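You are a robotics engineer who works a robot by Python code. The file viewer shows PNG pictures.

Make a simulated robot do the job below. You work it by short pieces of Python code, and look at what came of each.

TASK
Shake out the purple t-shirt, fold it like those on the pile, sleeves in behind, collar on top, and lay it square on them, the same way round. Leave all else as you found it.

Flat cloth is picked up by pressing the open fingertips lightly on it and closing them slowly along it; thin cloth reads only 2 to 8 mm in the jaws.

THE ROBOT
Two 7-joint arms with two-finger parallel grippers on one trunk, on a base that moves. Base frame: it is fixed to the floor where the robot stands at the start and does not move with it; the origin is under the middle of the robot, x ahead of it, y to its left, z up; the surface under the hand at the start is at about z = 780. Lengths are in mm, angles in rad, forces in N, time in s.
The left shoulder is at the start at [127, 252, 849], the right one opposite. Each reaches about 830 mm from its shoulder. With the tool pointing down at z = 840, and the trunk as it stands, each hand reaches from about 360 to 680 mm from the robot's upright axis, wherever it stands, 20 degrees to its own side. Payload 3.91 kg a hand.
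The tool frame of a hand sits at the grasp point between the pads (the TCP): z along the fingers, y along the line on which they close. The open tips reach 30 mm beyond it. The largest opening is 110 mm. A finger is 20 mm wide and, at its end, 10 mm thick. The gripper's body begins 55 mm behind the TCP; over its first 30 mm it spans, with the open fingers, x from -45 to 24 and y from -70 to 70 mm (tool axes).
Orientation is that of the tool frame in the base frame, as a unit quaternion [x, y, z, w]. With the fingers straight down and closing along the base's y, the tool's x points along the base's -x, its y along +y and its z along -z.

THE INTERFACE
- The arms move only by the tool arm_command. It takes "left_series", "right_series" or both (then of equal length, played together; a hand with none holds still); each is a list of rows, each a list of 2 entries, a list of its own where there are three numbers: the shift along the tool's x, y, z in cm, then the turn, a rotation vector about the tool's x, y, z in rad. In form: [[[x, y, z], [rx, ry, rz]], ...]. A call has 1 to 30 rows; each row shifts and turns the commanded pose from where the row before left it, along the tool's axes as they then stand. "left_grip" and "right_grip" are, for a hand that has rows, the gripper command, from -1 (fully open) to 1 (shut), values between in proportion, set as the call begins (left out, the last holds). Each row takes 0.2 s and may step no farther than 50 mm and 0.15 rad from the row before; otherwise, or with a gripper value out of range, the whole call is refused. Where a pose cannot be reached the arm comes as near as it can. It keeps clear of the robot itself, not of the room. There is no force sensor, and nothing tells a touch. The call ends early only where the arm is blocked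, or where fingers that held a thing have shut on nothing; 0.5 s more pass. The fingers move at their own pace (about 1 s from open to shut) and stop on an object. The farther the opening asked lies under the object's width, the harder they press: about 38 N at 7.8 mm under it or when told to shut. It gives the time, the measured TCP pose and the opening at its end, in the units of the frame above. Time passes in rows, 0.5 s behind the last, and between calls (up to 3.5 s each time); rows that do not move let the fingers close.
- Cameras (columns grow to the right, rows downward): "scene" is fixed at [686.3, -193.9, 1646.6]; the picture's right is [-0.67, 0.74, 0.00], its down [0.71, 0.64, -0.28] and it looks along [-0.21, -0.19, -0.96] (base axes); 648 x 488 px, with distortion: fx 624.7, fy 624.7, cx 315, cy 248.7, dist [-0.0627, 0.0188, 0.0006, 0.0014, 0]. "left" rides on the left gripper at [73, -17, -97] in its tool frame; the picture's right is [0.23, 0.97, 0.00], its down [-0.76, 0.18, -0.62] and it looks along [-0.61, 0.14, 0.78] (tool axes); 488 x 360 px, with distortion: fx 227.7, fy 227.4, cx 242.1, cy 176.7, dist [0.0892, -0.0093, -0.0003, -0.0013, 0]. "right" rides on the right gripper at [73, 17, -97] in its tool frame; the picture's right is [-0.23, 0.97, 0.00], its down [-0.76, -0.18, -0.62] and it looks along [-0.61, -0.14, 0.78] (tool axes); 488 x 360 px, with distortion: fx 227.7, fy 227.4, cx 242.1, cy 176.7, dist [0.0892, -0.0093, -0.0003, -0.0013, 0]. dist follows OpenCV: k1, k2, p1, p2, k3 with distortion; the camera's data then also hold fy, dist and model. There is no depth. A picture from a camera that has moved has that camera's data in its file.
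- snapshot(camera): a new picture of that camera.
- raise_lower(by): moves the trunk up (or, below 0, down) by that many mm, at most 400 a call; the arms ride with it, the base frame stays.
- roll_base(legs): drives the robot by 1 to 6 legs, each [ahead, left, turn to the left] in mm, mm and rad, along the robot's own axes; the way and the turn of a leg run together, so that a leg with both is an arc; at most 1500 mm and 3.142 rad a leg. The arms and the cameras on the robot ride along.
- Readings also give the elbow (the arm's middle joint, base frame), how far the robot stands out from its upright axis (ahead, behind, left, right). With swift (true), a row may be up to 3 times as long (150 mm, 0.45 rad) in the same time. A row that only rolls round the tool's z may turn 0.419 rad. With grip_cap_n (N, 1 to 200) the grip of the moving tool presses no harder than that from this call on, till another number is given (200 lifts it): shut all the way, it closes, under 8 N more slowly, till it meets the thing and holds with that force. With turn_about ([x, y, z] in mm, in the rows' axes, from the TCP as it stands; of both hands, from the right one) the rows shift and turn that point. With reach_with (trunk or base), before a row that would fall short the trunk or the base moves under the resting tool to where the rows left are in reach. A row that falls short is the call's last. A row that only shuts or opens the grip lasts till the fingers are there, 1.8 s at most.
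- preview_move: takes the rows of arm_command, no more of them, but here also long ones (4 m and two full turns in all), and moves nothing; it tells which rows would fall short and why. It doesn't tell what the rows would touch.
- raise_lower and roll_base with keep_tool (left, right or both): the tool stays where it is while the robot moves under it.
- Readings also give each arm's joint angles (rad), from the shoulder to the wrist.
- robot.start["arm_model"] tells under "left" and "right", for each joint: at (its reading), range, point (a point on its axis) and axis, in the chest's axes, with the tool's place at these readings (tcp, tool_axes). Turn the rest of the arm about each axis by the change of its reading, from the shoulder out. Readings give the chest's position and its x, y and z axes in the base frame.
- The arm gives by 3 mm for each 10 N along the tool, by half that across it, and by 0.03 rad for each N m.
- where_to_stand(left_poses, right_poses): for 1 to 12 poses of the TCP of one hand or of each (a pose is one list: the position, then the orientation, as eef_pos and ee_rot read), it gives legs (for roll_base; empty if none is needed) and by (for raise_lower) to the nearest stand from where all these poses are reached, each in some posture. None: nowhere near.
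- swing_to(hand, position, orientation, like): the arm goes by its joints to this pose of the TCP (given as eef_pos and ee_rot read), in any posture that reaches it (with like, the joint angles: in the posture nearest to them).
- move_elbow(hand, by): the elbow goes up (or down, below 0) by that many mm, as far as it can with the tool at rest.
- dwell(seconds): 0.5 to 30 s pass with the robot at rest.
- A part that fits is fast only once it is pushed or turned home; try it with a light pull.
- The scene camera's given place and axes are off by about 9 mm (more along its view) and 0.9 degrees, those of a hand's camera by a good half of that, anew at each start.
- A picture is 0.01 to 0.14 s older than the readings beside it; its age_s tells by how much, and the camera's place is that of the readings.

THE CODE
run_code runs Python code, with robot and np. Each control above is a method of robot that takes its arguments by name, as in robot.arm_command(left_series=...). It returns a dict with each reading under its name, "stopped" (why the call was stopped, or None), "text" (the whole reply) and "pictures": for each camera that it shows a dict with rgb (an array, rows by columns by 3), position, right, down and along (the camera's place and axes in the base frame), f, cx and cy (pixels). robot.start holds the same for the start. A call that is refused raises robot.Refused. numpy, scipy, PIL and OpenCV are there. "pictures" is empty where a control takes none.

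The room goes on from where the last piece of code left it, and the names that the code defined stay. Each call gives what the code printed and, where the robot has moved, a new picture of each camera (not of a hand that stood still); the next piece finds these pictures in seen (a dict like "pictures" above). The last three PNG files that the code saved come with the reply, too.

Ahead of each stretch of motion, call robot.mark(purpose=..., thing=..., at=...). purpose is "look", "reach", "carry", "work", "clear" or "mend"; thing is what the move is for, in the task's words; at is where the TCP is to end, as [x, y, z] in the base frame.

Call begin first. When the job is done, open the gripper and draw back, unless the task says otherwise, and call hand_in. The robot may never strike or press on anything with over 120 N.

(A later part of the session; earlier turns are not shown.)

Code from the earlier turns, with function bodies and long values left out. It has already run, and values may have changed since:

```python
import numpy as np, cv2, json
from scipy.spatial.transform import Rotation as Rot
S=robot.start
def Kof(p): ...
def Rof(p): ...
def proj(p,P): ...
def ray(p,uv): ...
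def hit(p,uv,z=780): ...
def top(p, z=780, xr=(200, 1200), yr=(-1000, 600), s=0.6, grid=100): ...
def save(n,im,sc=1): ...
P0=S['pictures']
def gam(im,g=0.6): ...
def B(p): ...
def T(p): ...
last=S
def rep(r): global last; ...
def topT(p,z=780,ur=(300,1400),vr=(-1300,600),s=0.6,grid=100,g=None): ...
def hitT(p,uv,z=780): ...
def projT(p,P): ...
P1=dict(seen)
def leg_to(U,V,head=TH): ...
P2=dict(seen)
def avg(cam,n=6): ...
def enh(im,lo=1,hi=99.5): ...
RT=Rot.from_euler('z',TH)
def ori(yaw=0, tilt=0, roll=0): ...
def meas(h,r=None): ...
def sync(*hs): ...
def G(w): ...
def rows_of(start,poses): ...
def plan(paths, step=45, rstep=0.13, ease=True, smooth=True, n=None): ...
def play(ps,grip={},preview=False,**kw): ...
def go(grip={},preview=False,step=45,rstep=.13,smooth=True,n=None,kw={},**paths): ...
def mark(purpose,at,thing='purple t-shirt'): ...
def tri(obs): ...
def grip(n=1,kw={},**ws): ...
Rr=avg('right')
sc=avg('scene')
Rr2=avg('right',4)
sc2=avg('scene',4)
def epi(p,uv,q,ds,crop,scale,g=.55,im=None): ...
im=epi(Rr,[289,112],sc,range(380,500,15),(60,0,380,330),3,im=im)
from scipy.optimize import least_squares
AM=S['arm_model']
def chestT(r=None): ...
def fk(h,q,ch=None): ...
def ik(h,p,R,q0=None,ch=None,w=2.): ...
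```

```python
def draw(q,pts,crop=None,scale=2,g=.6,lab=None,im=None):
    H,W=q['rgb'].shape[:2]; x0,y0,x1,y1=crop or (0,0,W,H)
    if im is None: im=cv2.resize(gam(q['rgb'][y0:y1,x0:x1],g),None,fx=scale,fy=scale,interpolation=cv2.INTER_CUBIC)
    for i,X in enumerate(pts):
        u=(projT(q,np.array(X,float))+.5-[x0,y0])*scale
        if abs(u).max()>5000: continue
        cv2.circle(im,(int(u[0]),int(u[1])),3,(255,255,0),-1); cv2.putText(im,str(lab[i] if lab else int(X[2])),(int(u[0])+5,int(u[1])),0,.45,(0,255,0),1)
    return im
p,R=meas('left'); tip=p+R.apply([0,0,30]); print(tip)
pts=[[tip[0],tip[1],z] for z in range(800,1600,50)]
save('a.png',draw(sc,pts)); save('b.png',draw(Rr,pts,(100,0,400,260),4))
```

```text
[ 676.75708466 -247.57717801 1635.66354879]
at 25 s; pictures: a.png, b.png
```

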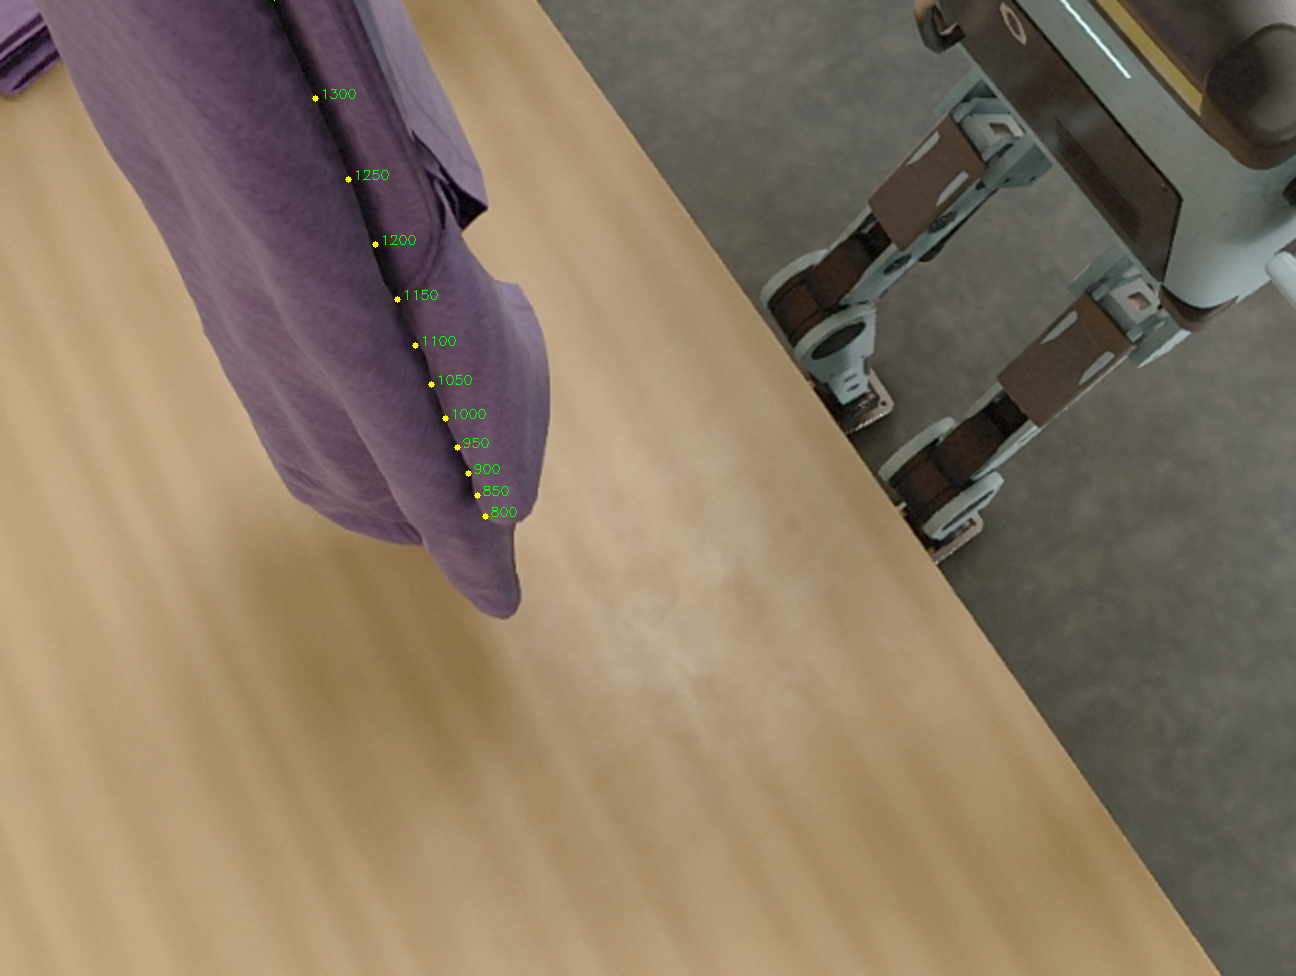

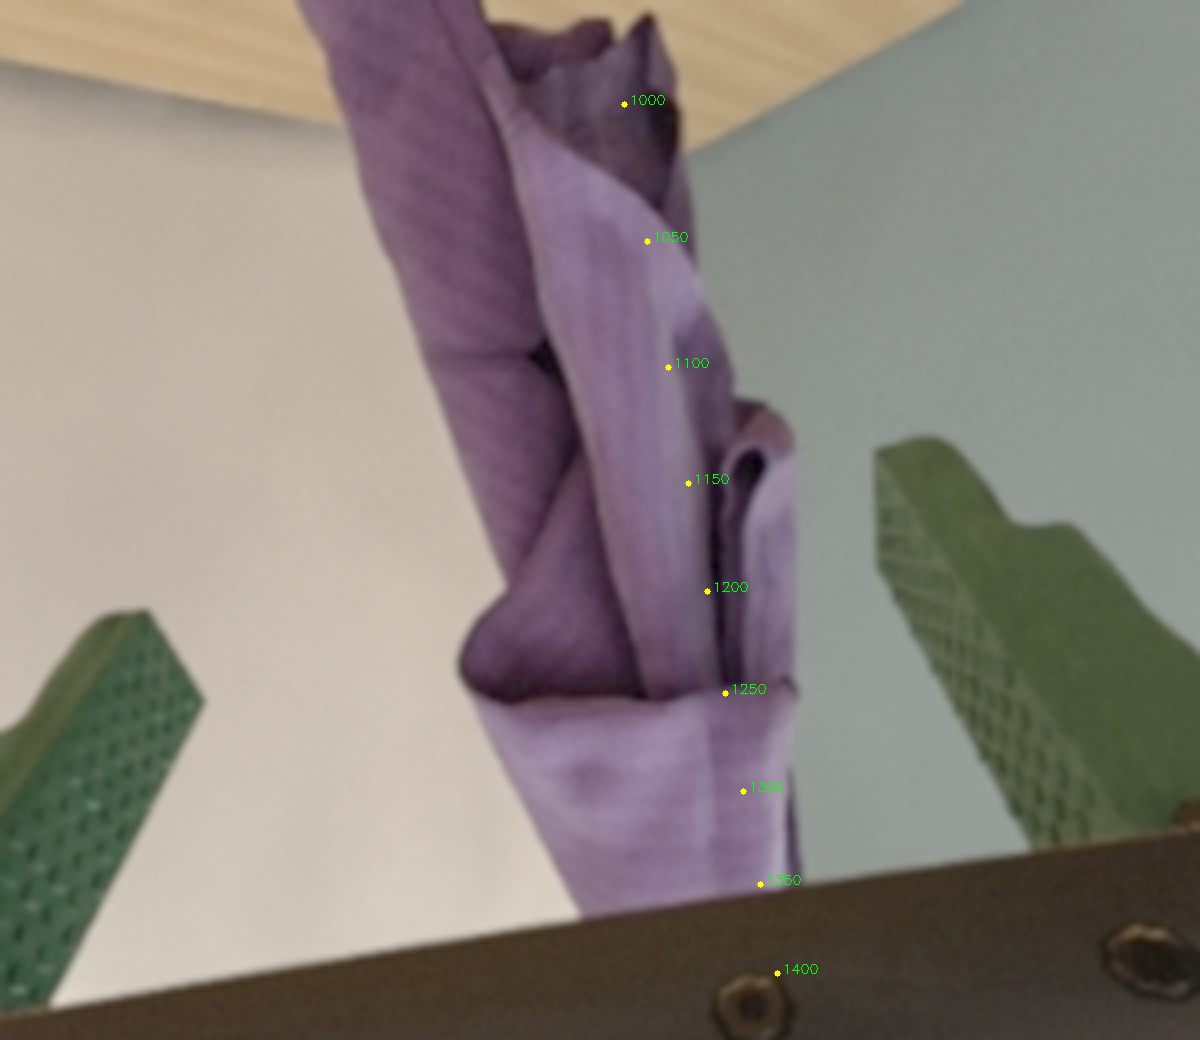

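```python
mark('reach',[640,-235,1260])
r=robot.raise_lower(by=90,keep_tool='both'); rep(r); sync()
for pos in ([640,-235,1570],[620,-260,1560],[620,-200,1560],[660,-260,1540]):
  for yaw,tilt in ((20,70),(30,70),(40,70),(50,70),(40,50),(60,50)):
    q,e,ea=ik('left',np.array(pos),ori(yaw,tilt),q0=[2.7,.0,-1,.8,1.,-1.8,.9]); print(pos,yaw,tilt,np.round(q,2),round(e,1),round(ea,2))
```

```text
t 27.0 stopped: None
left T [ 652.4 -234.7 1639.1] w 4.3 q [2.33, 0.281, -1.03, 1.326, 1.101, -1.29, 0.703] elbowT [ 427.   55. 1453.]
right T [ 520.8 -519.5 1168.8] w 110.0 q [0.234, 0.857, 0.295, 2.407, 1.571, -1.223, -0.239] elbowT [ 219. -776. 1046.]
base [79.3, -297.7, -0.28] T [ 161. -263.    0.] out [530.0, 280.0, 400.0, 590.0] chest [68.6, -299.0, 1257.2] [0.9497, -0.2733, -0.1526] travel [-507.0, 7.0]
[640, -235, 1570] 20 70 [ 2.43  0.02 -1.26  1.2   0.85 -1.92  1.17] 0.0 0.0
[640, -235, 1570] 30 70 [ 2.48 -0.07 -1.35  1.05  0.85 -1.99  1.22] 0.0 0.0
[640, -235, 1570] 40 70 [ 2.57 -0.18 -1.56  0.85  0.99 -1.99  1.28] 0.0 0.0
[640, -235, 1570] 50 70 [ 2.61 -0.35 -1.77  0.55  1.11 -1.99  1.24] 0.0 0.0
[640, -235, 1570] 40 50 [ 2.59 -0.38 -1.44  0.27  1.08 -1.99  1.02] 4.1 0.01
[640, -235, 1570] 60 50 [ 2.72 -0.38 -2.28  0.42  1.89 -1.99  1.32] 34.7 0.08
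[620, -260, 1560] 20 70 [ 2.44 -0.03 -1.26  1.23  0.86 -1.97  1.23] 0.0 0.0
[620, -260, 1560] 30 70 [ 2.55 -0.11 -1.44  1.07  0.98 -1.99  1.32] 0.0 0.0
[620, -260, 1560] 40 70 [ 2.64 -0.22 -1.65  0.88  1.14 -1.99  1.36] 0.0 0.0
[620, -260, 1560] 50 70 [ 2.68 -0.38 -1.91  0.61  1.32 -1.99  1.33] 0.9 0.0
[620, -260, 1560] 40 50 [ 2.66 -0.38 -1.72  0.37  1.44 -1.99  1.14] 2.1 0.0
[620, -260, 1560] 60 50 [ 2.78 -0.38 -2.26  0.53  1.96 -1.99  1.42] 35.3 0.09
[620, -200, 1560] 20 70 [ 2.42  0.14 -1.25  1.4   0.89 -1.99  1.22] 0.0 0.0
[620, -200, 1560] 30 70 [ 2.55  0.08 -1.47  1.29  1.03 -1.99  1.34] 0.0 0.0
[620, -200, 1560] 40 70 [ 2.66 -0.01 -1.68  1.14  1.18 -1.99  1.42] 0.0 0.0
[620, -200, 1560] 50 70 [ 2.74 -0.14 -1.9   0.96  1.35 -1.99  1.45] 0.0 0.0
[620, -200, 1560] 40 50 [ 2.69 -0.1  -1.72  0.8   1.51 -1.99  1.29] 0.0 0.0
[620, -200, 1560] 60 50 [ 2.77 -0.38 -2.49  0.44  2.1  -1.99  1.28] 9.3 0.02
[660, -260, 1540] 20 70 [ 2.38 -0.04 -1.3   1.17  0.82 -1.89  1.22] 0.0 0.0
[660, -260, 1540] 30 70 [ 2.41 -0.14 -1.35  1.    0.78 -1.96  1.25] 0.0 0.0
[660, -260, 1540] 40 70 [ 2.47 -0.26 -1.49  0.78  0.85 -1.99  1.27] 0.0 0.0
[660, -260, 1540] 50 70 [ 2.52 -0.38 -1.7   0.55  0.99 -1.99  1.28] 6.2 0.01
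[660, -260, 1540] 40 50 [ 2.54 -0.38 -1.54  0.35  1.19 -1.95  1.13] 8.5 0.02
[660, -260, 1540] 60 50 [ 2.64 -0.38 -2.11  0.45  1.72 -1.99  1.41] 40.4 0.09
at 27 s; pictures: scene
```

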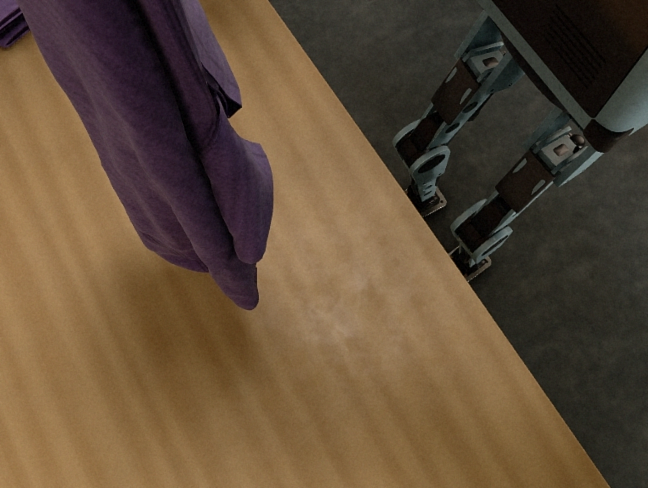

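```python
for pos in ([665,-215,1590],[665,-190,1590],[680,-190,1570]):
  for yaw,tilt in ((40,80),(50,80),(50,90),(60,90)):
    q,e,ea=ik('left',np.array(pos),ori(yaw,tilt),q0=[2.5,.0,-1.4,.9,1.,-1.9,1.2]); print(pos,yaw,tilt,np.round(q,2),round(e,1),round(ea,2))
for pos,yaw in (([560,-290,1225],25),([560,-240,1225],10),([630,-205,1225],-10),([630,-205,1225],-25)):
    q,e,ea=ik('right',np.array(pos),ori(yaw,72)); print(pos,yaw,np.round(q,2),round(e,1),round(ea,2),np.round(fk('right',q)[2][[3,5]]))
pth=dict(left=[([665,-190,1590],ori(48,85,0))],right=[([555,-275,1225],ori(25,72,0))])
go(preview=True,**pth)
```

```text
[665, -215, 1590] 40 80 [ 2.54 -0.13 -1.59  0.9   0.81 -1.91  1.23] 0.0 0.0
[665, -215, 1590] 50 80 [ 2.53 -0.29 -1.66  0.61  0.78 -1.94  1.18] 0.0 0.0
[665, -215, 1590] 50 90 [ 2.53 -0.22 -1.73  0.83  0.7  -1.95  1.26] 0.0 0.0
[665, -215, 1590] 60 90 [ 2.44 -0.38 -1.62  0.49  0.43 -1.98  1.11] 1.5 0.0
[665, -190, 1590] 40 80 [ 2.54 -0.05 -1.58  1.01  0.81 -1.92  1.25] 0.0 0.0
[665, -190, 1590] 50 80 [ 2.54 -0.18 -1.66  0.77  0.78 -1.98  1.22] 0.0 0.0
[665, -190, 1590] 50 90 [ 2.54 -0.12 -1.73  0.95  0.7  -1.97  1.28] 0.0 0.0
[665, -190, 1590] 60 90 [ 2.54 -0.27 -1.87  0.67  0.75 -1.99  1.23] 0.0 0.0
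[680, -190, 1570] 40 80 [ 2.5  -0.04 -1.6   1.03  0.8  -1.91  1.28] 0.0 0.0
[680, -190, 1570] 50 80 [ 2.5  -0.17 -1.67  0.8   0.77 -1.97  1.26] 0.0 0.0
[680, -190, 1570] 50 90 [ 2.5  -0.12 -1.74  0.96  0.69 -1.96  1.32] 0.0 0.0
[680, -190, 1570] 60 90 [ 2.48 -0.27 -1.85  0.68  0.71 -1.99  1.26] 0.0 0.0
[560, -290, 1225] 25 [ 0.8  -0.01 -0.65  2.46  0.01 -1.77  0.39] 0.0 0.0 [[ 393. -497. 1004.]
 [ 396. -366. 1284.]]
[560, -240, 1225] 10 [ 0.87 -0.17 -0.89  2.27 -0.42 -1.89  0.54] 0.0 0.0 [[ 400. -436. 1023.]
 [ 382. -271. 1284.]]
[630, -205, 1225] -10 [ 1.09 -0.26 -0.97  1.8  -0.54 -1.94  0.85] 0.0 0.0 [[ 436. -407. 1082.]
 [ 452. -174. 1284.]]
[630, -205, 1225] -25 [ 1.06 -0.38 -0.93  1.62 -0.8  -1.99  0.88] 6.8 0.02 [[ 419. -371. 1084.]
 [ 468. -136. 1278.]]
right hand would fall short: row 3, 4, 5, 6, 7, 8, 9, 10, 11 (row 3: joint 4 at its end (1 is at the shoulder); short by 15.0 mm and 0.035 rad; another posture of the arm reaches the last pose; with reach_with the robot looks for a place from which the rows are in reach)
at 28 s; pictures: scene
```

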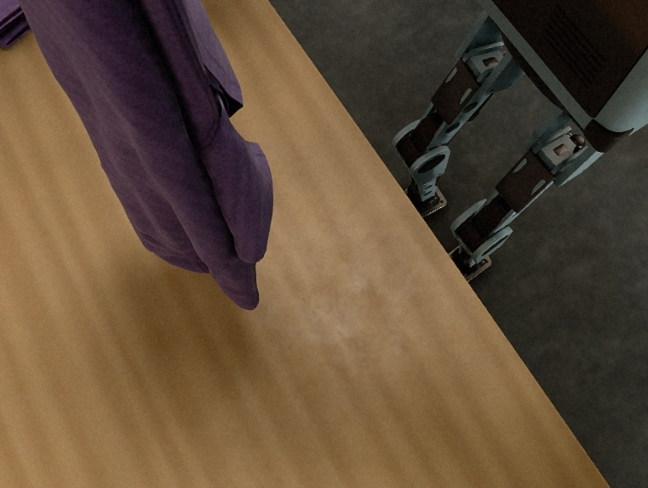

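```python
pth=dict(left=[([668,-210,1612],ori(12,83,0)),([680,-190,1590],ori(48,85,0))],right=[([585,-440,1185],ori(45,68,0)),([578,-285,1215],ori(28,72,0))])
rr=go(preview=True,**pth)
if 'every row' in rr['text']:
    mark('reach',[578,-285,1215])
    r=go(grip={'right':50},rstep=.1,**pth)
```

```text
every row is in reach
t 31.2 stopped: None
left T [ 678.3 -190.1 1590.6] w 4.3 q [2.454, -0.154, -1.534, 0.829, 0.55, -1.962, 1.171] elbowT [ 409.  -94. 1471.]
right T [ 576.1 -285.  1216.8] w 50.2 q [0.927, 0.195, -0.74, 2.407, 0.175, -1.635, 0.6] elbowT [ 418. -561. 1033.]
base [79.3, -297.7, -0.28] T [ 161. -263.    0.] out [550.0, 280.0, 310.0, 370.0] chest [68.4, -298.8, 1257.2] [0.9497, -0.2733, -0.1525] travel [-507.0, 7.0]
left meas-cmd [-1.7 -0.1  0.6] ang 0.004
right meas-cmd [-1.9 -0.   1.8] ang 0.003
at 31 s; pictures: scene, right, left
```

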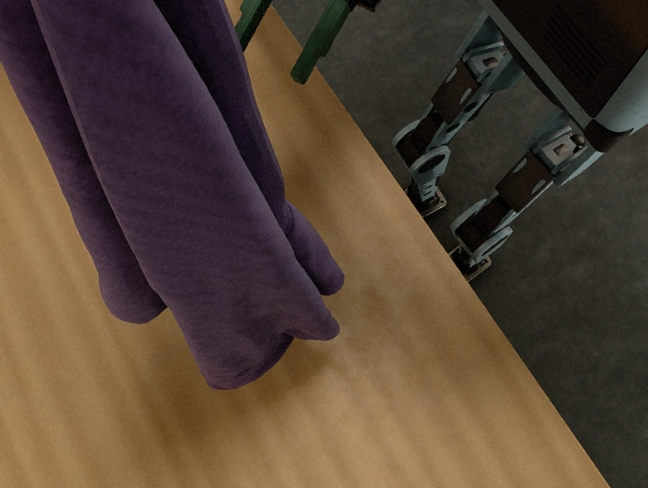

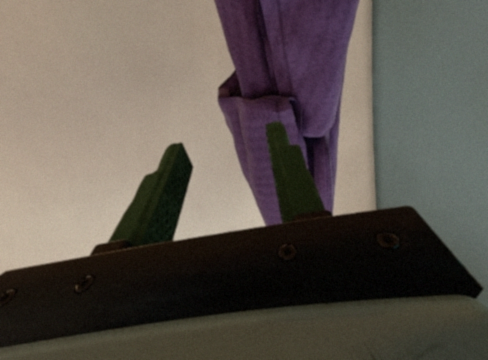

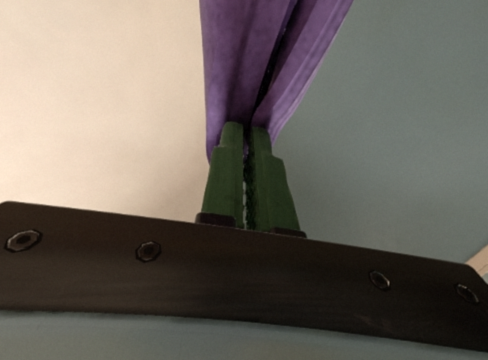

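```python
Rr=avg('right',6); Rr=avg('right',8); sc=avg('scene')
p,R=meas('left'); tip=p+R.apply([0,0,30]); print(tip)
pts=[[tip[0],tip[1],z] for z in range(800,1600,50)]
save('a.png',gam(Rr['rgb'][0:230,190:380],.5),5)
save('b.png',draw(sc,pts,(0,0,420,420),2.4,.5))
```

```text
[ 698.2328194  -167.78882084 1588.0087899 ]
at 34 s; pictures: a.png, b.png
```

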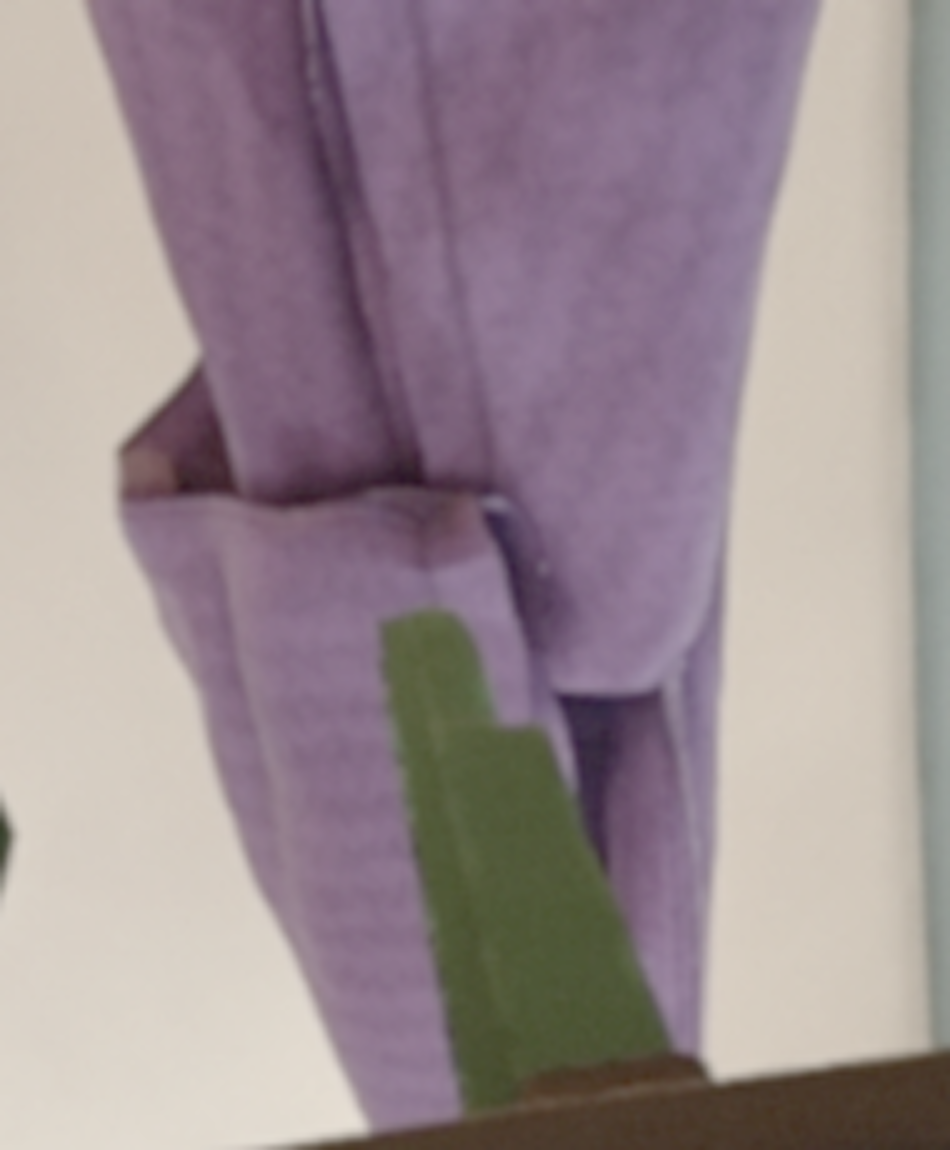

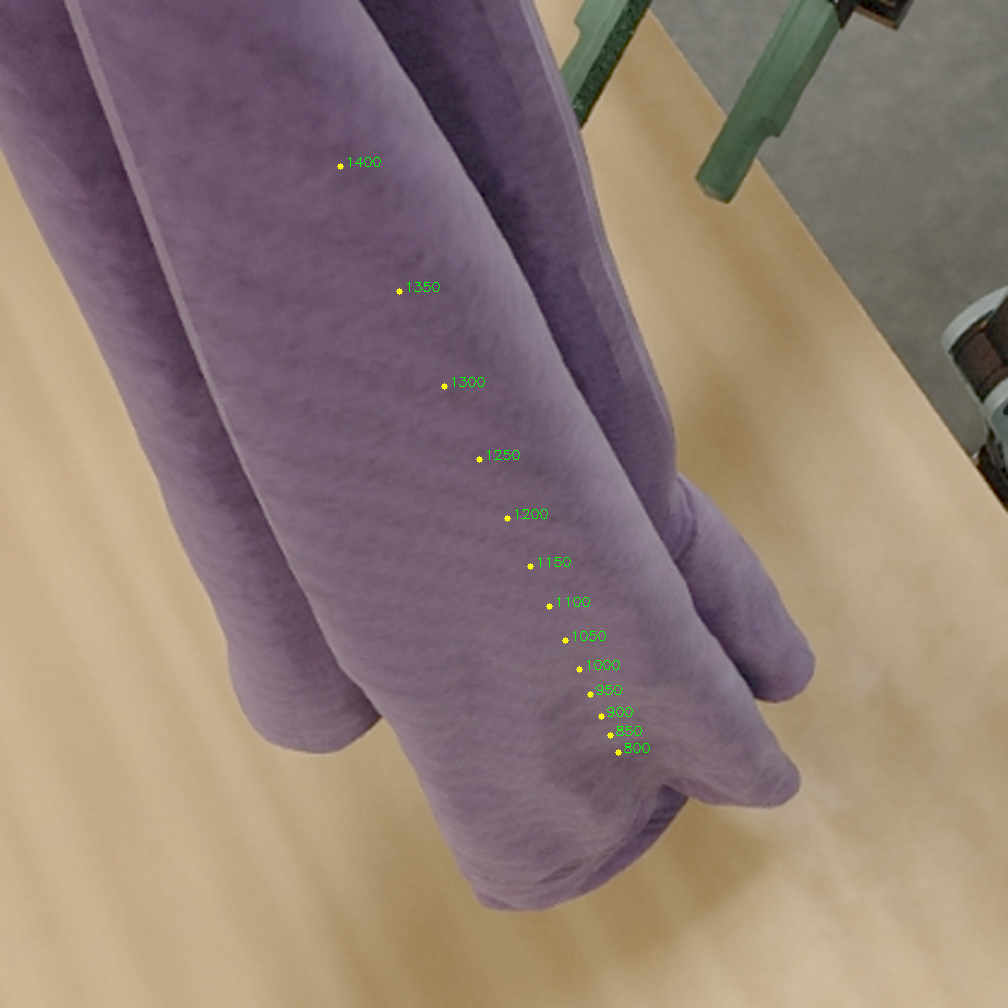

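```python
RA=Rr
d=T(ray(Rr,[289,100])[0]); c=T(Rr['position']); print(c,d,[np.round(c+d*s) for s in (200,220,240,260)])
pth=dict(right=[([578,-222,1245],ori(5,75,0))])
rr=go(preview=True,**pth)
rr2=go(preview=True,right=[([578,-222,1245],ori(5,75,0)),([660,-205,1245],ori(0,75,0))])
if 'every row' in rr['text']:
    mark('reach',[578,-222,1245])
    r=go(step=25,rstep=.1,**pth)
    Rr=avg('right',8); save('a.png',gam(Rr['rgb'][0:230,150:380],.5),4.5)
```

```text
[ 466.01871701 -323.67245079 1176.6       ] [0.82399908 0.56215813 0.07073718] [array([ 631., -211., 1191.]), array([ 647., -200., 1192.]), array([ 664., -189., 1194.]), array([ 680., -178., 1195.])]
every row is in reach
every row is in reach
t 35.2 stopped: None
left T [ 678.5 -190.3 1590.6] w 4.3 q [2.454, -0.154, -1.534, 0.831, 0.55, -1.962, 1.171] elbowT [ 409.  -94. 1471.]
right T [ 575.8 -222.  1246.2] w 50.2 q [1.098, -0.127, -1.004, 2.145, -0.356, -1.955, 0.778] elbowT [ 446. -449. 1076.]
base [79.3, -297.7, -0.28] T [ 161. -263.    0.] out [550.0, 280.0, 310.0, 310.0] chest [68.4, -299.0, 1257.2] [0.9497, -0.2733, -0.1527] travel [-507.0, 7.0]
right meas-cmd [-2.2 -0.   1.2] ang 0.004
at 35 s; pictures: scene, right, a.png
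```

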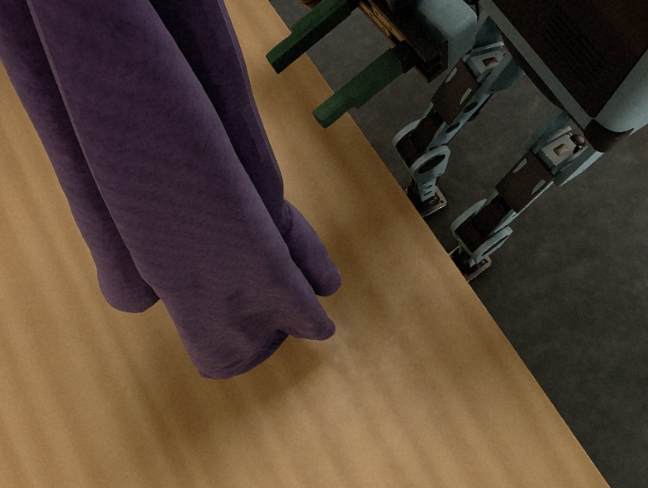

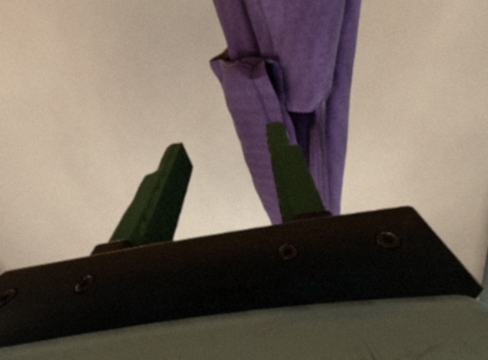

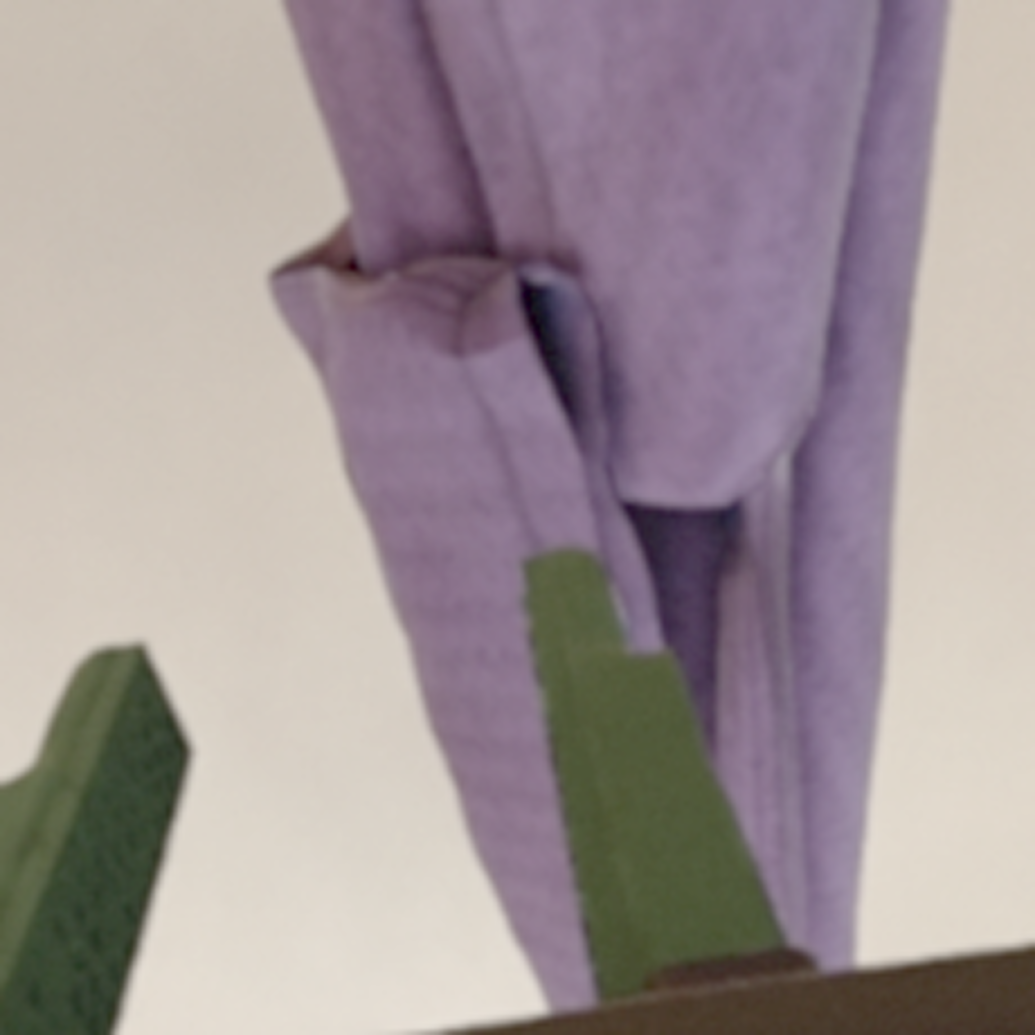

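```python
RB=avg('right',6); print(np.abs(RB['rgb'].astype(int)-Rr['rgb']).max())
for n,a,b in (('corner outer',(286,99.5),(264,59)),('kink',(275.6,113.6),(252,78.6)),('kink edge',(290,111.6),(267.5,76)),('sleeve top L',(301,138.2),(288,111)),('sleeve top R',(322,138.2),(314,112)),('curl',(214,98),(210,60))):
    print(n,tri([(RA,a),(RB,b)]))
p,R=meas('right')
pts=[p+R.apply([x,s*25.1,30]) for s in (-1,1) for x in (-10,10)]
print([np.round(projT(RB,q),1) for q in pts])
save('a.png',draw(RB,pts,(140,20,350,220),5,.5))
sc=avg('scene'); save('b.png',draw(sc,pts,(240,0,400,150),6,.5))
```

```text
9
corner outer (array([ 668.35266284, -188.81271842, 1192.16848791]), [array([ 0.1, -0.7]), array([-0. ,  0.9])])
kink (array([ 672.19940506, -200.64004788, 1203.29288514]), [array([ 0. , -0.2]), array([0. , 0.2])])
kink edge (array([ 664.98996878, -188.50186402, 1204.31112997]), [array([ 0. , -0.3]), array([0. , 0.4])])
sleeve top L (array([ 672.08604099, -174.55040781, 1236.09292455]), [array([ 0. , -0.1]), array([0. , 0.1])])
sleeve top R (array([ 662.704376  , -154.88592985, 1240.7897562 ]), [array([ 0. , -0.3]), array([-0. ,  0.4])])
curl (array([ 745.05572961, -236.85056544, 1176.0942609 ]), [array([0. , 0.3]), array([-0. , -0.4])])
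[array([209.4, 164.2]), array([199.4, 139. ]), array([282.3, 150. ]), array([278.4, 122.2])]
at 35 s; pictures: a.png, b.png
```

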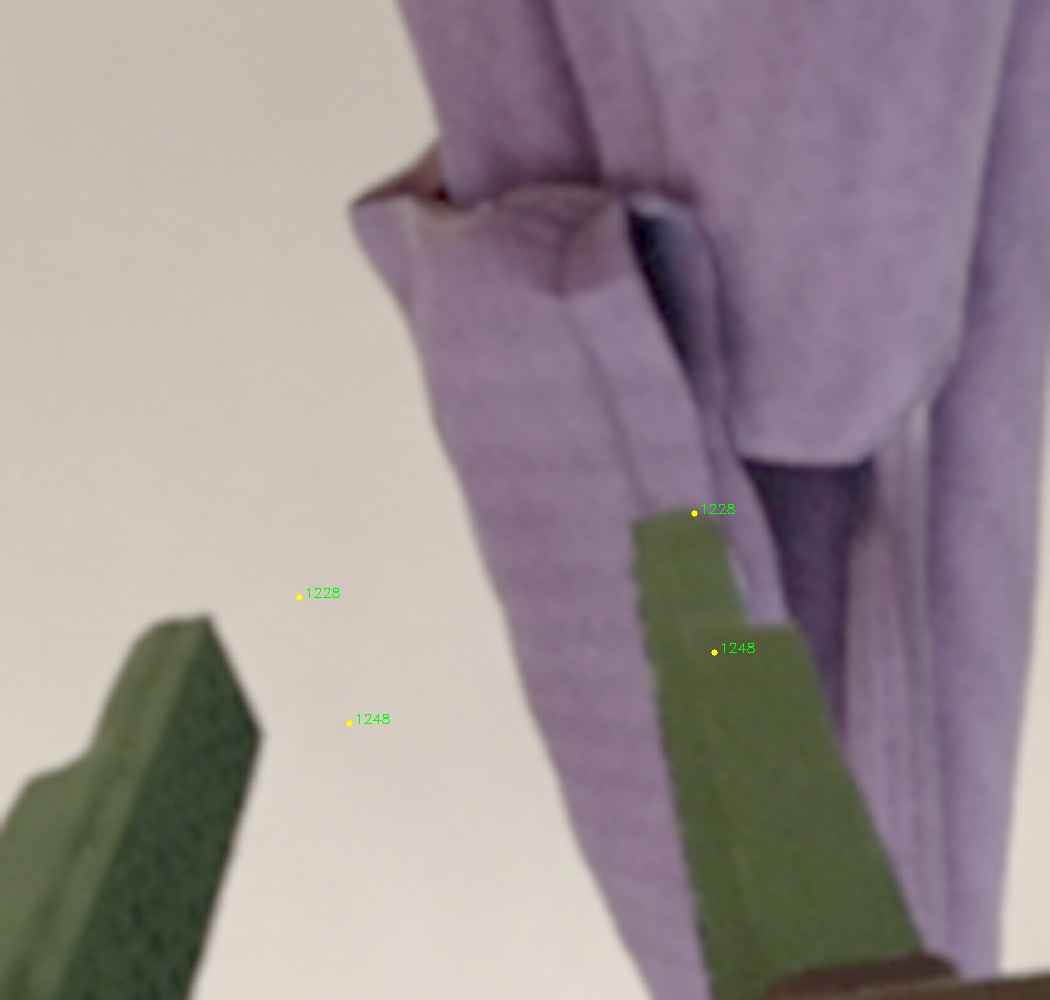

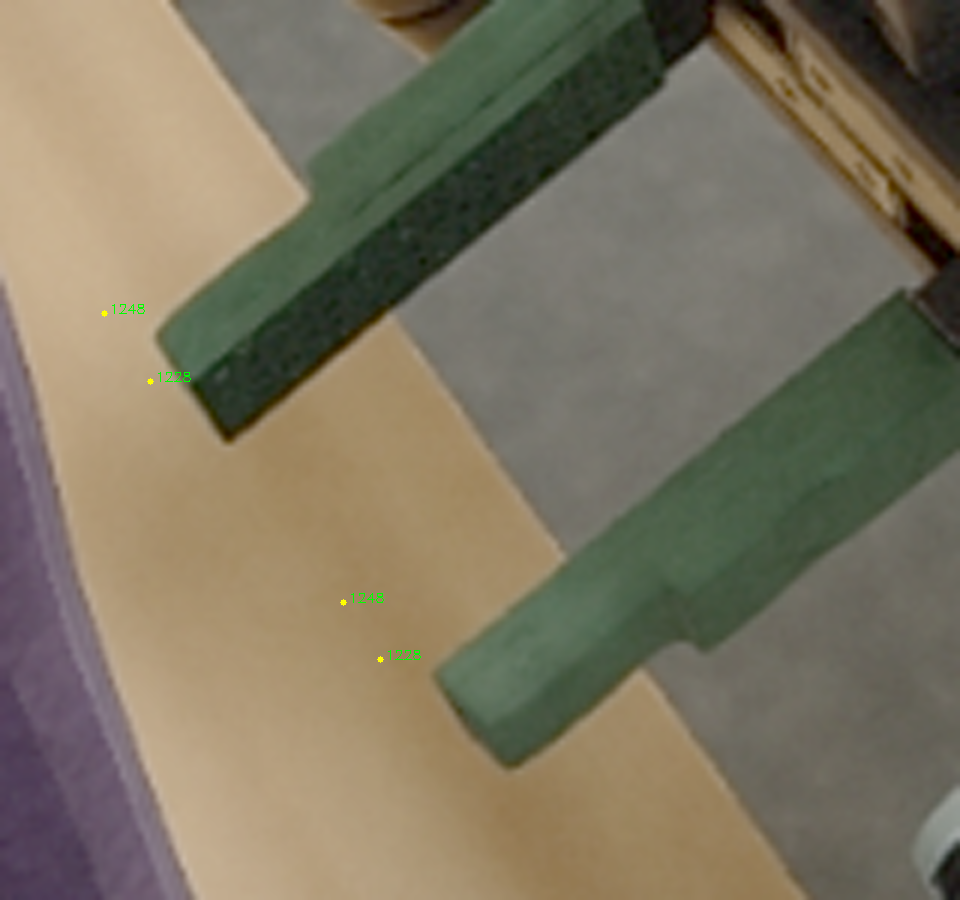

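```python
SC_f=sc; tipsR_f=[np.array(q) for q in pts]
def zoom(p,c,r=20,s=10,g=.6):
    x0,y0=int(c[0]-r),int(c[1]-r); im=np.pad(gam(p['rgb'],g),((50,50),(50,50),(0,0)))[y0+50:y0+50+2*r,x0+50:x0+50+2*r]
    im=cv2.resize(im,None,fx=s,fy=s,interpolation=cv2.INTER_CUBIC)
    for x in range(x0,x0+2*r):
        if x%10==0: u=int((x-x0+.5)*s); cv2.line(im,(u,0),(u,8),(255,255,0),1); cv2.putText(im,str(x),(u-10,20),0,.35,(255,255,0),1)
    for y in range(y0,y0+2*r):
        if y%10==0: u=int((y-y0+.5)*s); cv2.line(im,(0,u),(8,u),(255,255,0),1); cv2.putText(im,str(y),(10,u+4),0,.35,(255,255,0),1)
    for x in range(x0,x0+2*r):
        for y in range(y0,y0+2*r):
            if x%5==0 and y%5==0: cv2.circle(im,(int((x-x0+.5)*s),int((y-y0+.5)*s)),1,(255,0,0) if x%10 or y%10 else (255,255,0),-1)
    return im
save('a.png',np.vstack([np.hstack([zoom(P2['right'],(140,165),25,9),zoom(P2['right'],(325,128),25,9)]),np.hstack([zoom(P2['left'],(140,120),25,9),zoom(P2['left'],(333,158),25,9)])]))
save('b.png',np.vstack([np.hstack([zoom(P2['right'],(15,36),15,12),zoom(P2['right'],(155,228),15,12),zoom(P2['right'],(212,160),15,12)]),np.hstack([zoom(P0['left'],(452,187),15,12),zoom(P1['left'],(370,115),15,12),zoom(P1['right'],(66,162),15,12)])]))
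```

```text
at 35 s; pictures: a.png, b.png
```

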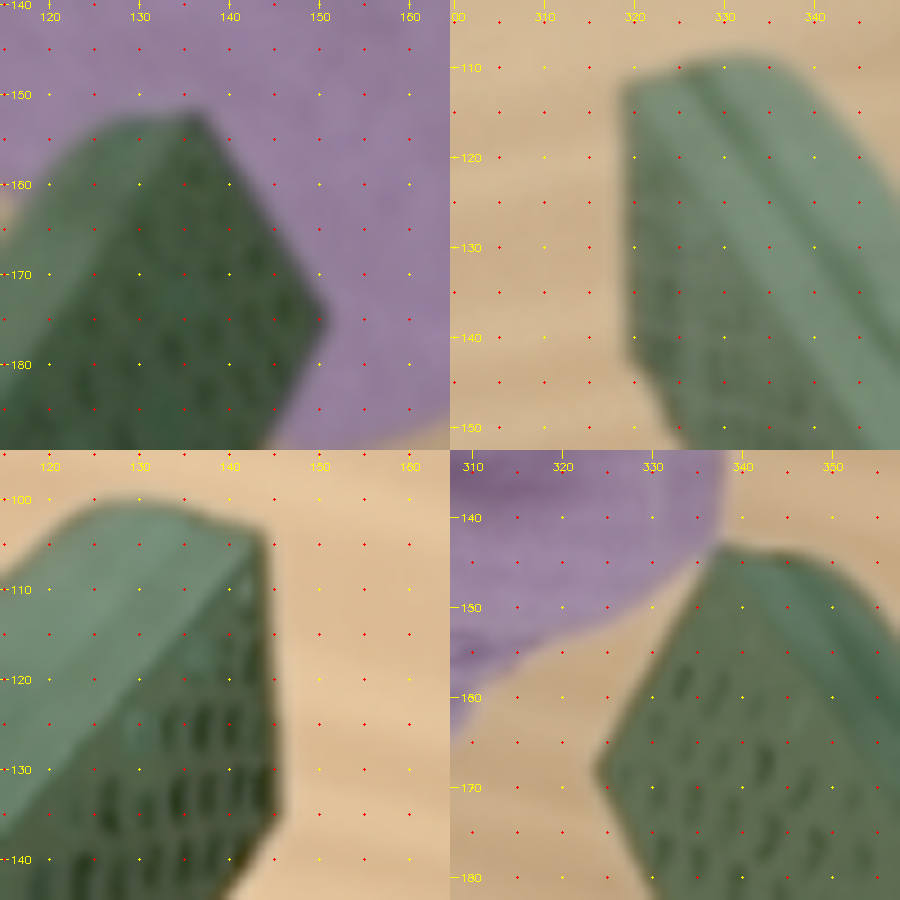

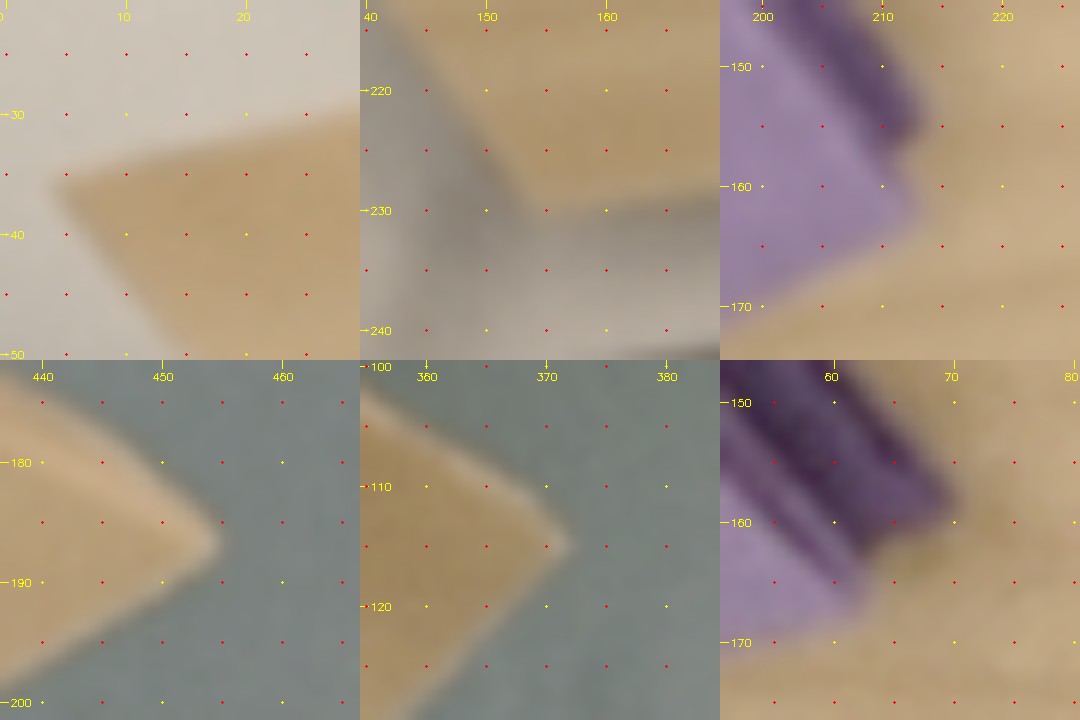

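```python
CAL={k:np.zeros(6) for k in ('scene','left','right')}
def cor(p,cam,c=None):
    c=CAL[cam] if c is None else c
    R=Rof(p); q=dict(p); q['position']=p['position']+c[3:]@R
    R2=Rot.from_rotvec(c[:3]).as_matrix()@R
    q['right'],q['down'],q['along']=R2; return q
def toolcam(h):
    r=S; p=r['pictures'][h]; Q=Rot.from_quat(r[h+'_ee_rot']); q=dict(p)
    q['position']=np.array([73,-17 if h=='left' else 17,-97.])
    for k in ('right','down','along'): q[k]=Q.inv().apply(p[k])
    return q
TC={h:toolcam(h) for h in ('left','right')}
def camat(h,p,R):
    q=dict(TC[h]); Q=RT*R; q['position']=B(p)+Q.apply(TC[h]['position'])
    for k in ('right','down','along'): q[k]=Q.apply(TC[h][k])
    return q
FO=[('right',110,-1,1,(137,151.3)),('right',110,-1,-1,(151.3,175)),('right',110,1,1,(318.2,111.5)),('right',110,1,-1,(319.3,142)),
('right',50.2,-1,1,(181.3,142.6)),('right',50.2,-1,-1,(192.2,166.5)),('right',50.2,1,1,(266,123.8)),
('left',110,-1,1,(143.8,103.3)),('left',110,-1,-1,(145.8,135)),('left',110,1,1,(337.3,142.8)),('left',110,1,-1,(323.3,168)),
('left',63.5,-1,1,(188.5,113)),('left',63.5,1,1,(300,136)),('left',63.5,1,-1,(290,162))]
pr,Rr_=meas('right')
SO=[(pr,Rr_,50.2,-1,-1,(272.3,62.8)),(pr,Rr_,50.2,-1,1,(277.5,73.2)),(pr,Rr_,50.2,1,-1,(312.2,112.5))]
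L0=camat('left',[659.4,-106.6,889.8],ori(0,0)); R00=camat('right',[520.3,-519,1170.3],ori(55,65))
s0=P0['scene']
PO=[([(s0,'scene',(5,47)),(P1['right'],'right',(69.5,159.5)),(P2['right'],'right',(213.5,155.5))],786),
([(s0,'scene',(311.5,347)),(L0,'left',(250.3,104.2)),(P2['left'],'left',projT(P2['left'],[652,-105,800]))],None),
([(s0,'scene',(326.5,373)),(L0,'left',(294,116)),(P2['left'],'left',projT(P2['left'],[653,-62,800]))],None),
([(s0,'scene',(243.6,104)),(R00,'right',(298.2,172.2))],None),
([(P0['left'],'left',(455,187)),(P1['left'],'left',(372,115))],781),
]
def calib():
    X0=[B(tri([(p,np.array(uv)) for p,c,uv in o])[0]) for o,z in PO]
    def f(x):
        C=dict(scene=x[:6],left=x[6:12],right=x[12:18]); e,hw,tl=x[18:21]; out=[]
        out+=list(C['scene']/np.r_[[.01]*3,[6]*3])
        for h in ('left','right'): out+=list(C[h]/np.r_[[.007]*3,[4]*3])
        out+=[e/3,(hw-10)/1,(tl-30)/1]
        for h,w,sy,sx,uv in FO: out+=list((proj(cor(TC[h],h,C[h]),np.array([sx*hw,sy*(w/2+e),tl]))-uv)/1.)
        for p,R,w,sy,sx,uv in SO: out+=list((projT(cor(s0,'scene',C['scene']),p+R.apply([sx*hw,sy*(w/2+e),tl]))-uv)/3.)
        for i,(o,z) in enumerate(PO):
            X=x[21+3*i:24+3*i]
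            for p,c,uv in o: out+=list((proj(cor(p,c,C[c]),X)-uv)/2.)
            if z: out.append((X[2]-z)/4)
        return np.array(out)
    s=least_squares(f,np.r_[np.zeros(18),0,10,30,np.ravel(X0)],x_scale='jac'); x=s.x
    CAL.update(scene=x[:6],left=x[6:12],right=x[12:18])
    for k in CAL: print(k,np.round(np.degrees(CAL[k][:3]),2),np.round(CAL[k][3:],1))
    print(x[18:21],np.round(T(x[21:].reshape(-1,3))),np.round(s.fun[21:],1))
calib()
A_,B_=cor(RA,'right'),cor(RB,'right')
for n,a,b in (('corner outer',(286,99.5),(264,59)),('kink',(275.6,113.6),(252,78.6)),('kink edge',(290,111.6),(267.5,76)),('sleeve top L',(301,138.2),(288,111)),('sleeve top R',(322,138.2),(314,112)),('curl',(214,98),(210,60))):
    print(n,tri([(A_,a),(B_,b)]))
```

```text
scene [-0.24  0.19  0.47] [-7.1 -5.3 -5.1]
left [ 0.16  0.11 -0.41] [-0.8  2.3  6.3]
right [-0.08 -0.16 -0.14] [ 9.3 -0.7  0.3]
[ 1.72632594  9.71592874 29.56219955] [[ 846. -783.  786.]
 [ 661. -100.  795.]
 [ 662.  -61.  797.]
 [ 645. -220. 1255.]
 [ 413.  530.  781.]] [-0.5  0.1  0.1 -0.1  0.2  0.6 -0.3 -0.6  0.  -0.4  0.6  0.3  0.3  0.1
  0.3 -0.2  0.1 -0.1 -0.3  0.3 -0.5  0.1 -0.  -0.2  0.9  0.1 -0.5  0.
 -0.8 -0.4 -0.2 -0.4 -0.1  0.1 -0.1 -0.   0.2 -0.3 -0.1  0.1  0.1  0.5
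  0.4 -0.5 -0.   0.4  0.2  0.1  0.   0.  -0.  -0.2  0.1  0.1  0.  -0.3
  0.1 -0.1  0.1  0.2 -0.2  0. ]
corner outer (array([ 664.94306673, -179.23088862, 1193.64879527]), [array([ 0.1, -0.6]), array([-0. ,  0.7])])
kink (array([ 669.16804051, -190.84781271, 1204.68654872]), [array([ 0. , -0.2]), array([0. , 0.2])])
kink edge (array([ 661.45934207, -179.00123869, 1205.68310245]), [array([ 0. , -0.3]), array([0. , 0.4])])
sleeve top L (array([ 667.93247911, -165.45548802, 1237.05948455]), [array([ 0. , -0.4]), array([-0. ,  0.4])])
sleeve top R (array([ 657.76841893, -146.51077199, 1241.52230224]), [array([ 0. , -0.6]), array([-0.1,  0.8])])
curl (array([ 743.99900164, -226.37687295, 1177.42286059]), [array([0. , 0.4]), array([-0. , -0.5])])
at 35 s; pictures: none, as the robot has not moved
```

```python
_avg=avg
def avg(cam,n=6): return cor(_avg(cam,n),cam)
def atU(p,uv,U):
    d=T(ray(p,uv)[0]); c=T(p['position']); return np.round(c+d*(U-c[0])/d[0],1)
for uv in ((292,125),(297,140),(311,125),(309,145)): print(uv,atU(B_,uv,662))
mark('reach',[618,-186,1265])
r=go(right=[([618,-186,1265],ori(-6,78,0))],grip={'right':60},step=20,rstep=.08)
RC=avg('right',8); save('a.png',gam(RC['rgb'][0:230,150:400],.5),4.2)
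```

```text
(292, 125) [ 662.  -164.7 1248.1]
(297, 140) [ 662.  -162.1 1262.4]
(311, 125) [ 662.  -148.7 1252.1]
(309, 145) [ 662.  -152.2 1269.5]
t 36.5 stopped: None
left T [ 678.3 -190.1 1590.7] w 4.3 q [2.454, -0.154, -1.534, 0.831, 0.55, -1.962, 1.171] elbowT [ 409.  -94. 1471.]
right T [ 615.8 -185.2 1267. ] w 60.1 q [1.203, -0.264, -1.021, 1.822, -0.496, -1.93, 0.866] elbowT [ 452. -405. 1111.]
base [79.3, -297.7, -0.28] T [ 161. -263.    0.] out [550.0, 280.0, 310.0, 320.0] chest [68.4, -298.8, 1257.2] [0.9497, -0.2733, -0.1526] travel [-507.0, 7.0]
right meas-cmd [-2.2  0.8  2. ] ang 0.005
at 36 s; pictures: scene, right, a.png
```

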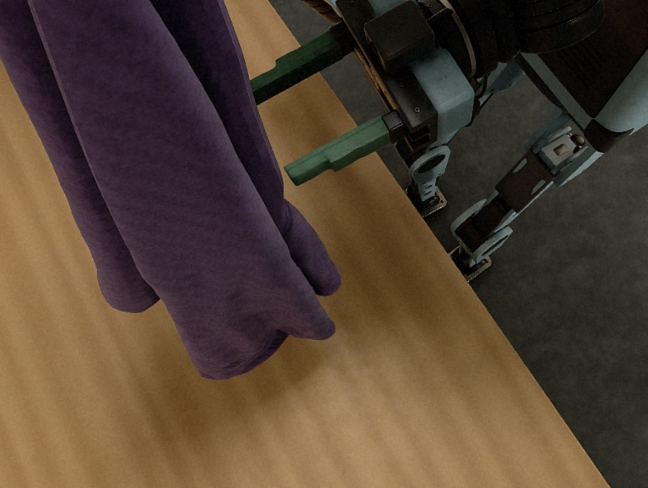

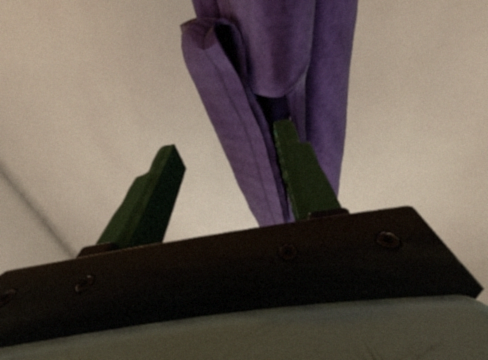

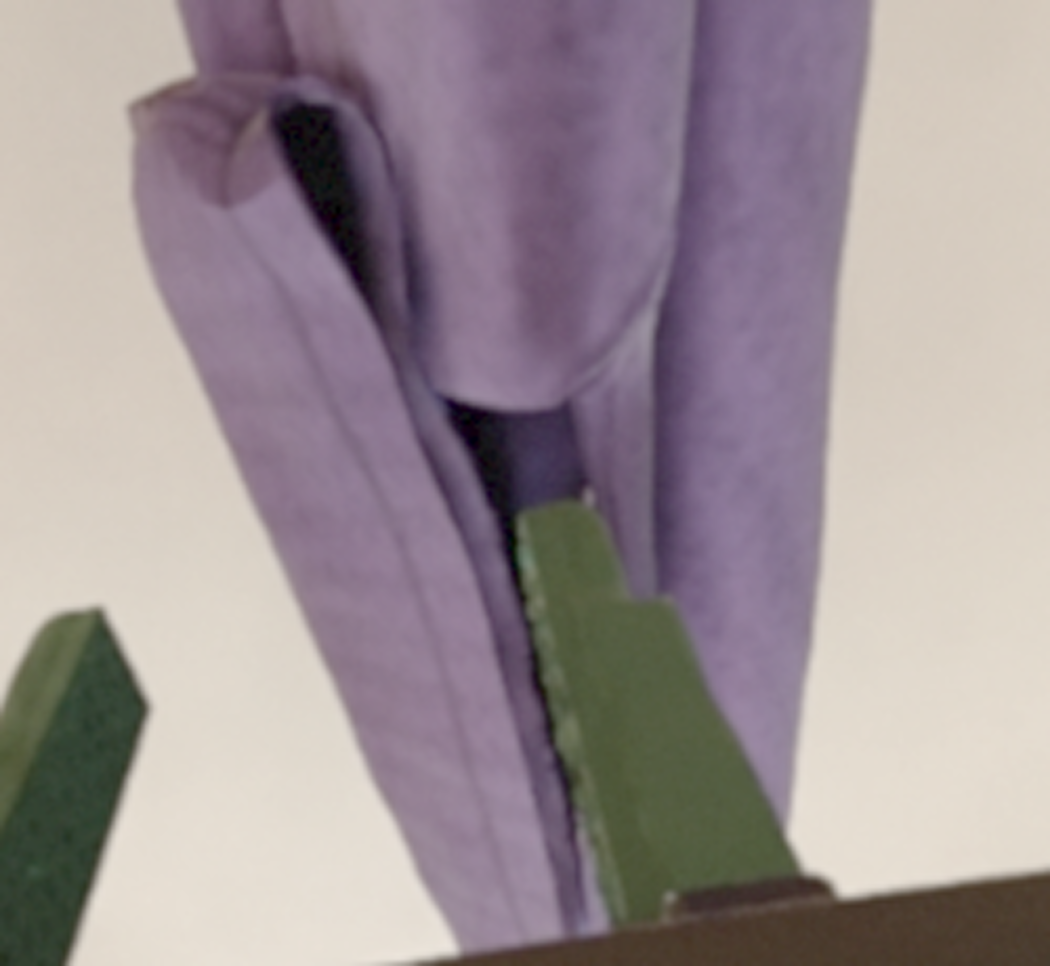

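```python
print(tri([(B_,(264,59)),(RC,(214,25))]),tri([(B_,(252,78.6)),(RC,(203,49))]))
mark('reach',[655,-222,1240])
r=go(right=[([645,-188,1263],None),([662,-196,1261],None),([660,-216,1258],None),([655,-224,1238],None)],step=13)
RD=avg('right',8); save('a.png',gam(RD['rgb'][0:230,150:400],.5),4.2)
```

```text
(array([ 658.3638038 , -180.41584312, 1195.13531047]), [array([-0.2,  2.7]), array([-0.2, -4.1])]) (array([ 662.29757571, -191.4284941 , 1205.02770083]), [array([-0. ,  0.8]), array([-0.1, -1.2])])
t 38.5 stopped: None
left T [ 678.4 -190.  1590.8] w 4.3 q [2.456, -0.152, -1.534, 0.831, 0.55, -1.962, 1.171] elbowT [ 409.  -94. 1471.]
right T [ 653.4 -223.4 1239.7] w 60.1 q [1.143, -0.133, -0.984, 1.857, -0.457, -1.815, 0.881] elbowT [ 454. -448. 1089.]
base [79.3, -297.7, -0.28] T [ 161. -263.    0.] out [550.0, 280.0, 310.0, 310.0] chest [68.5, -298.8, 1257.1] [0.9497, -0.2733, -0.153] travel [-507.0, 7.0]
right meas-cmd [-1.6  0.6  1.7] ang 0.006
at 39 s; pictures: scene, right, a.png
```

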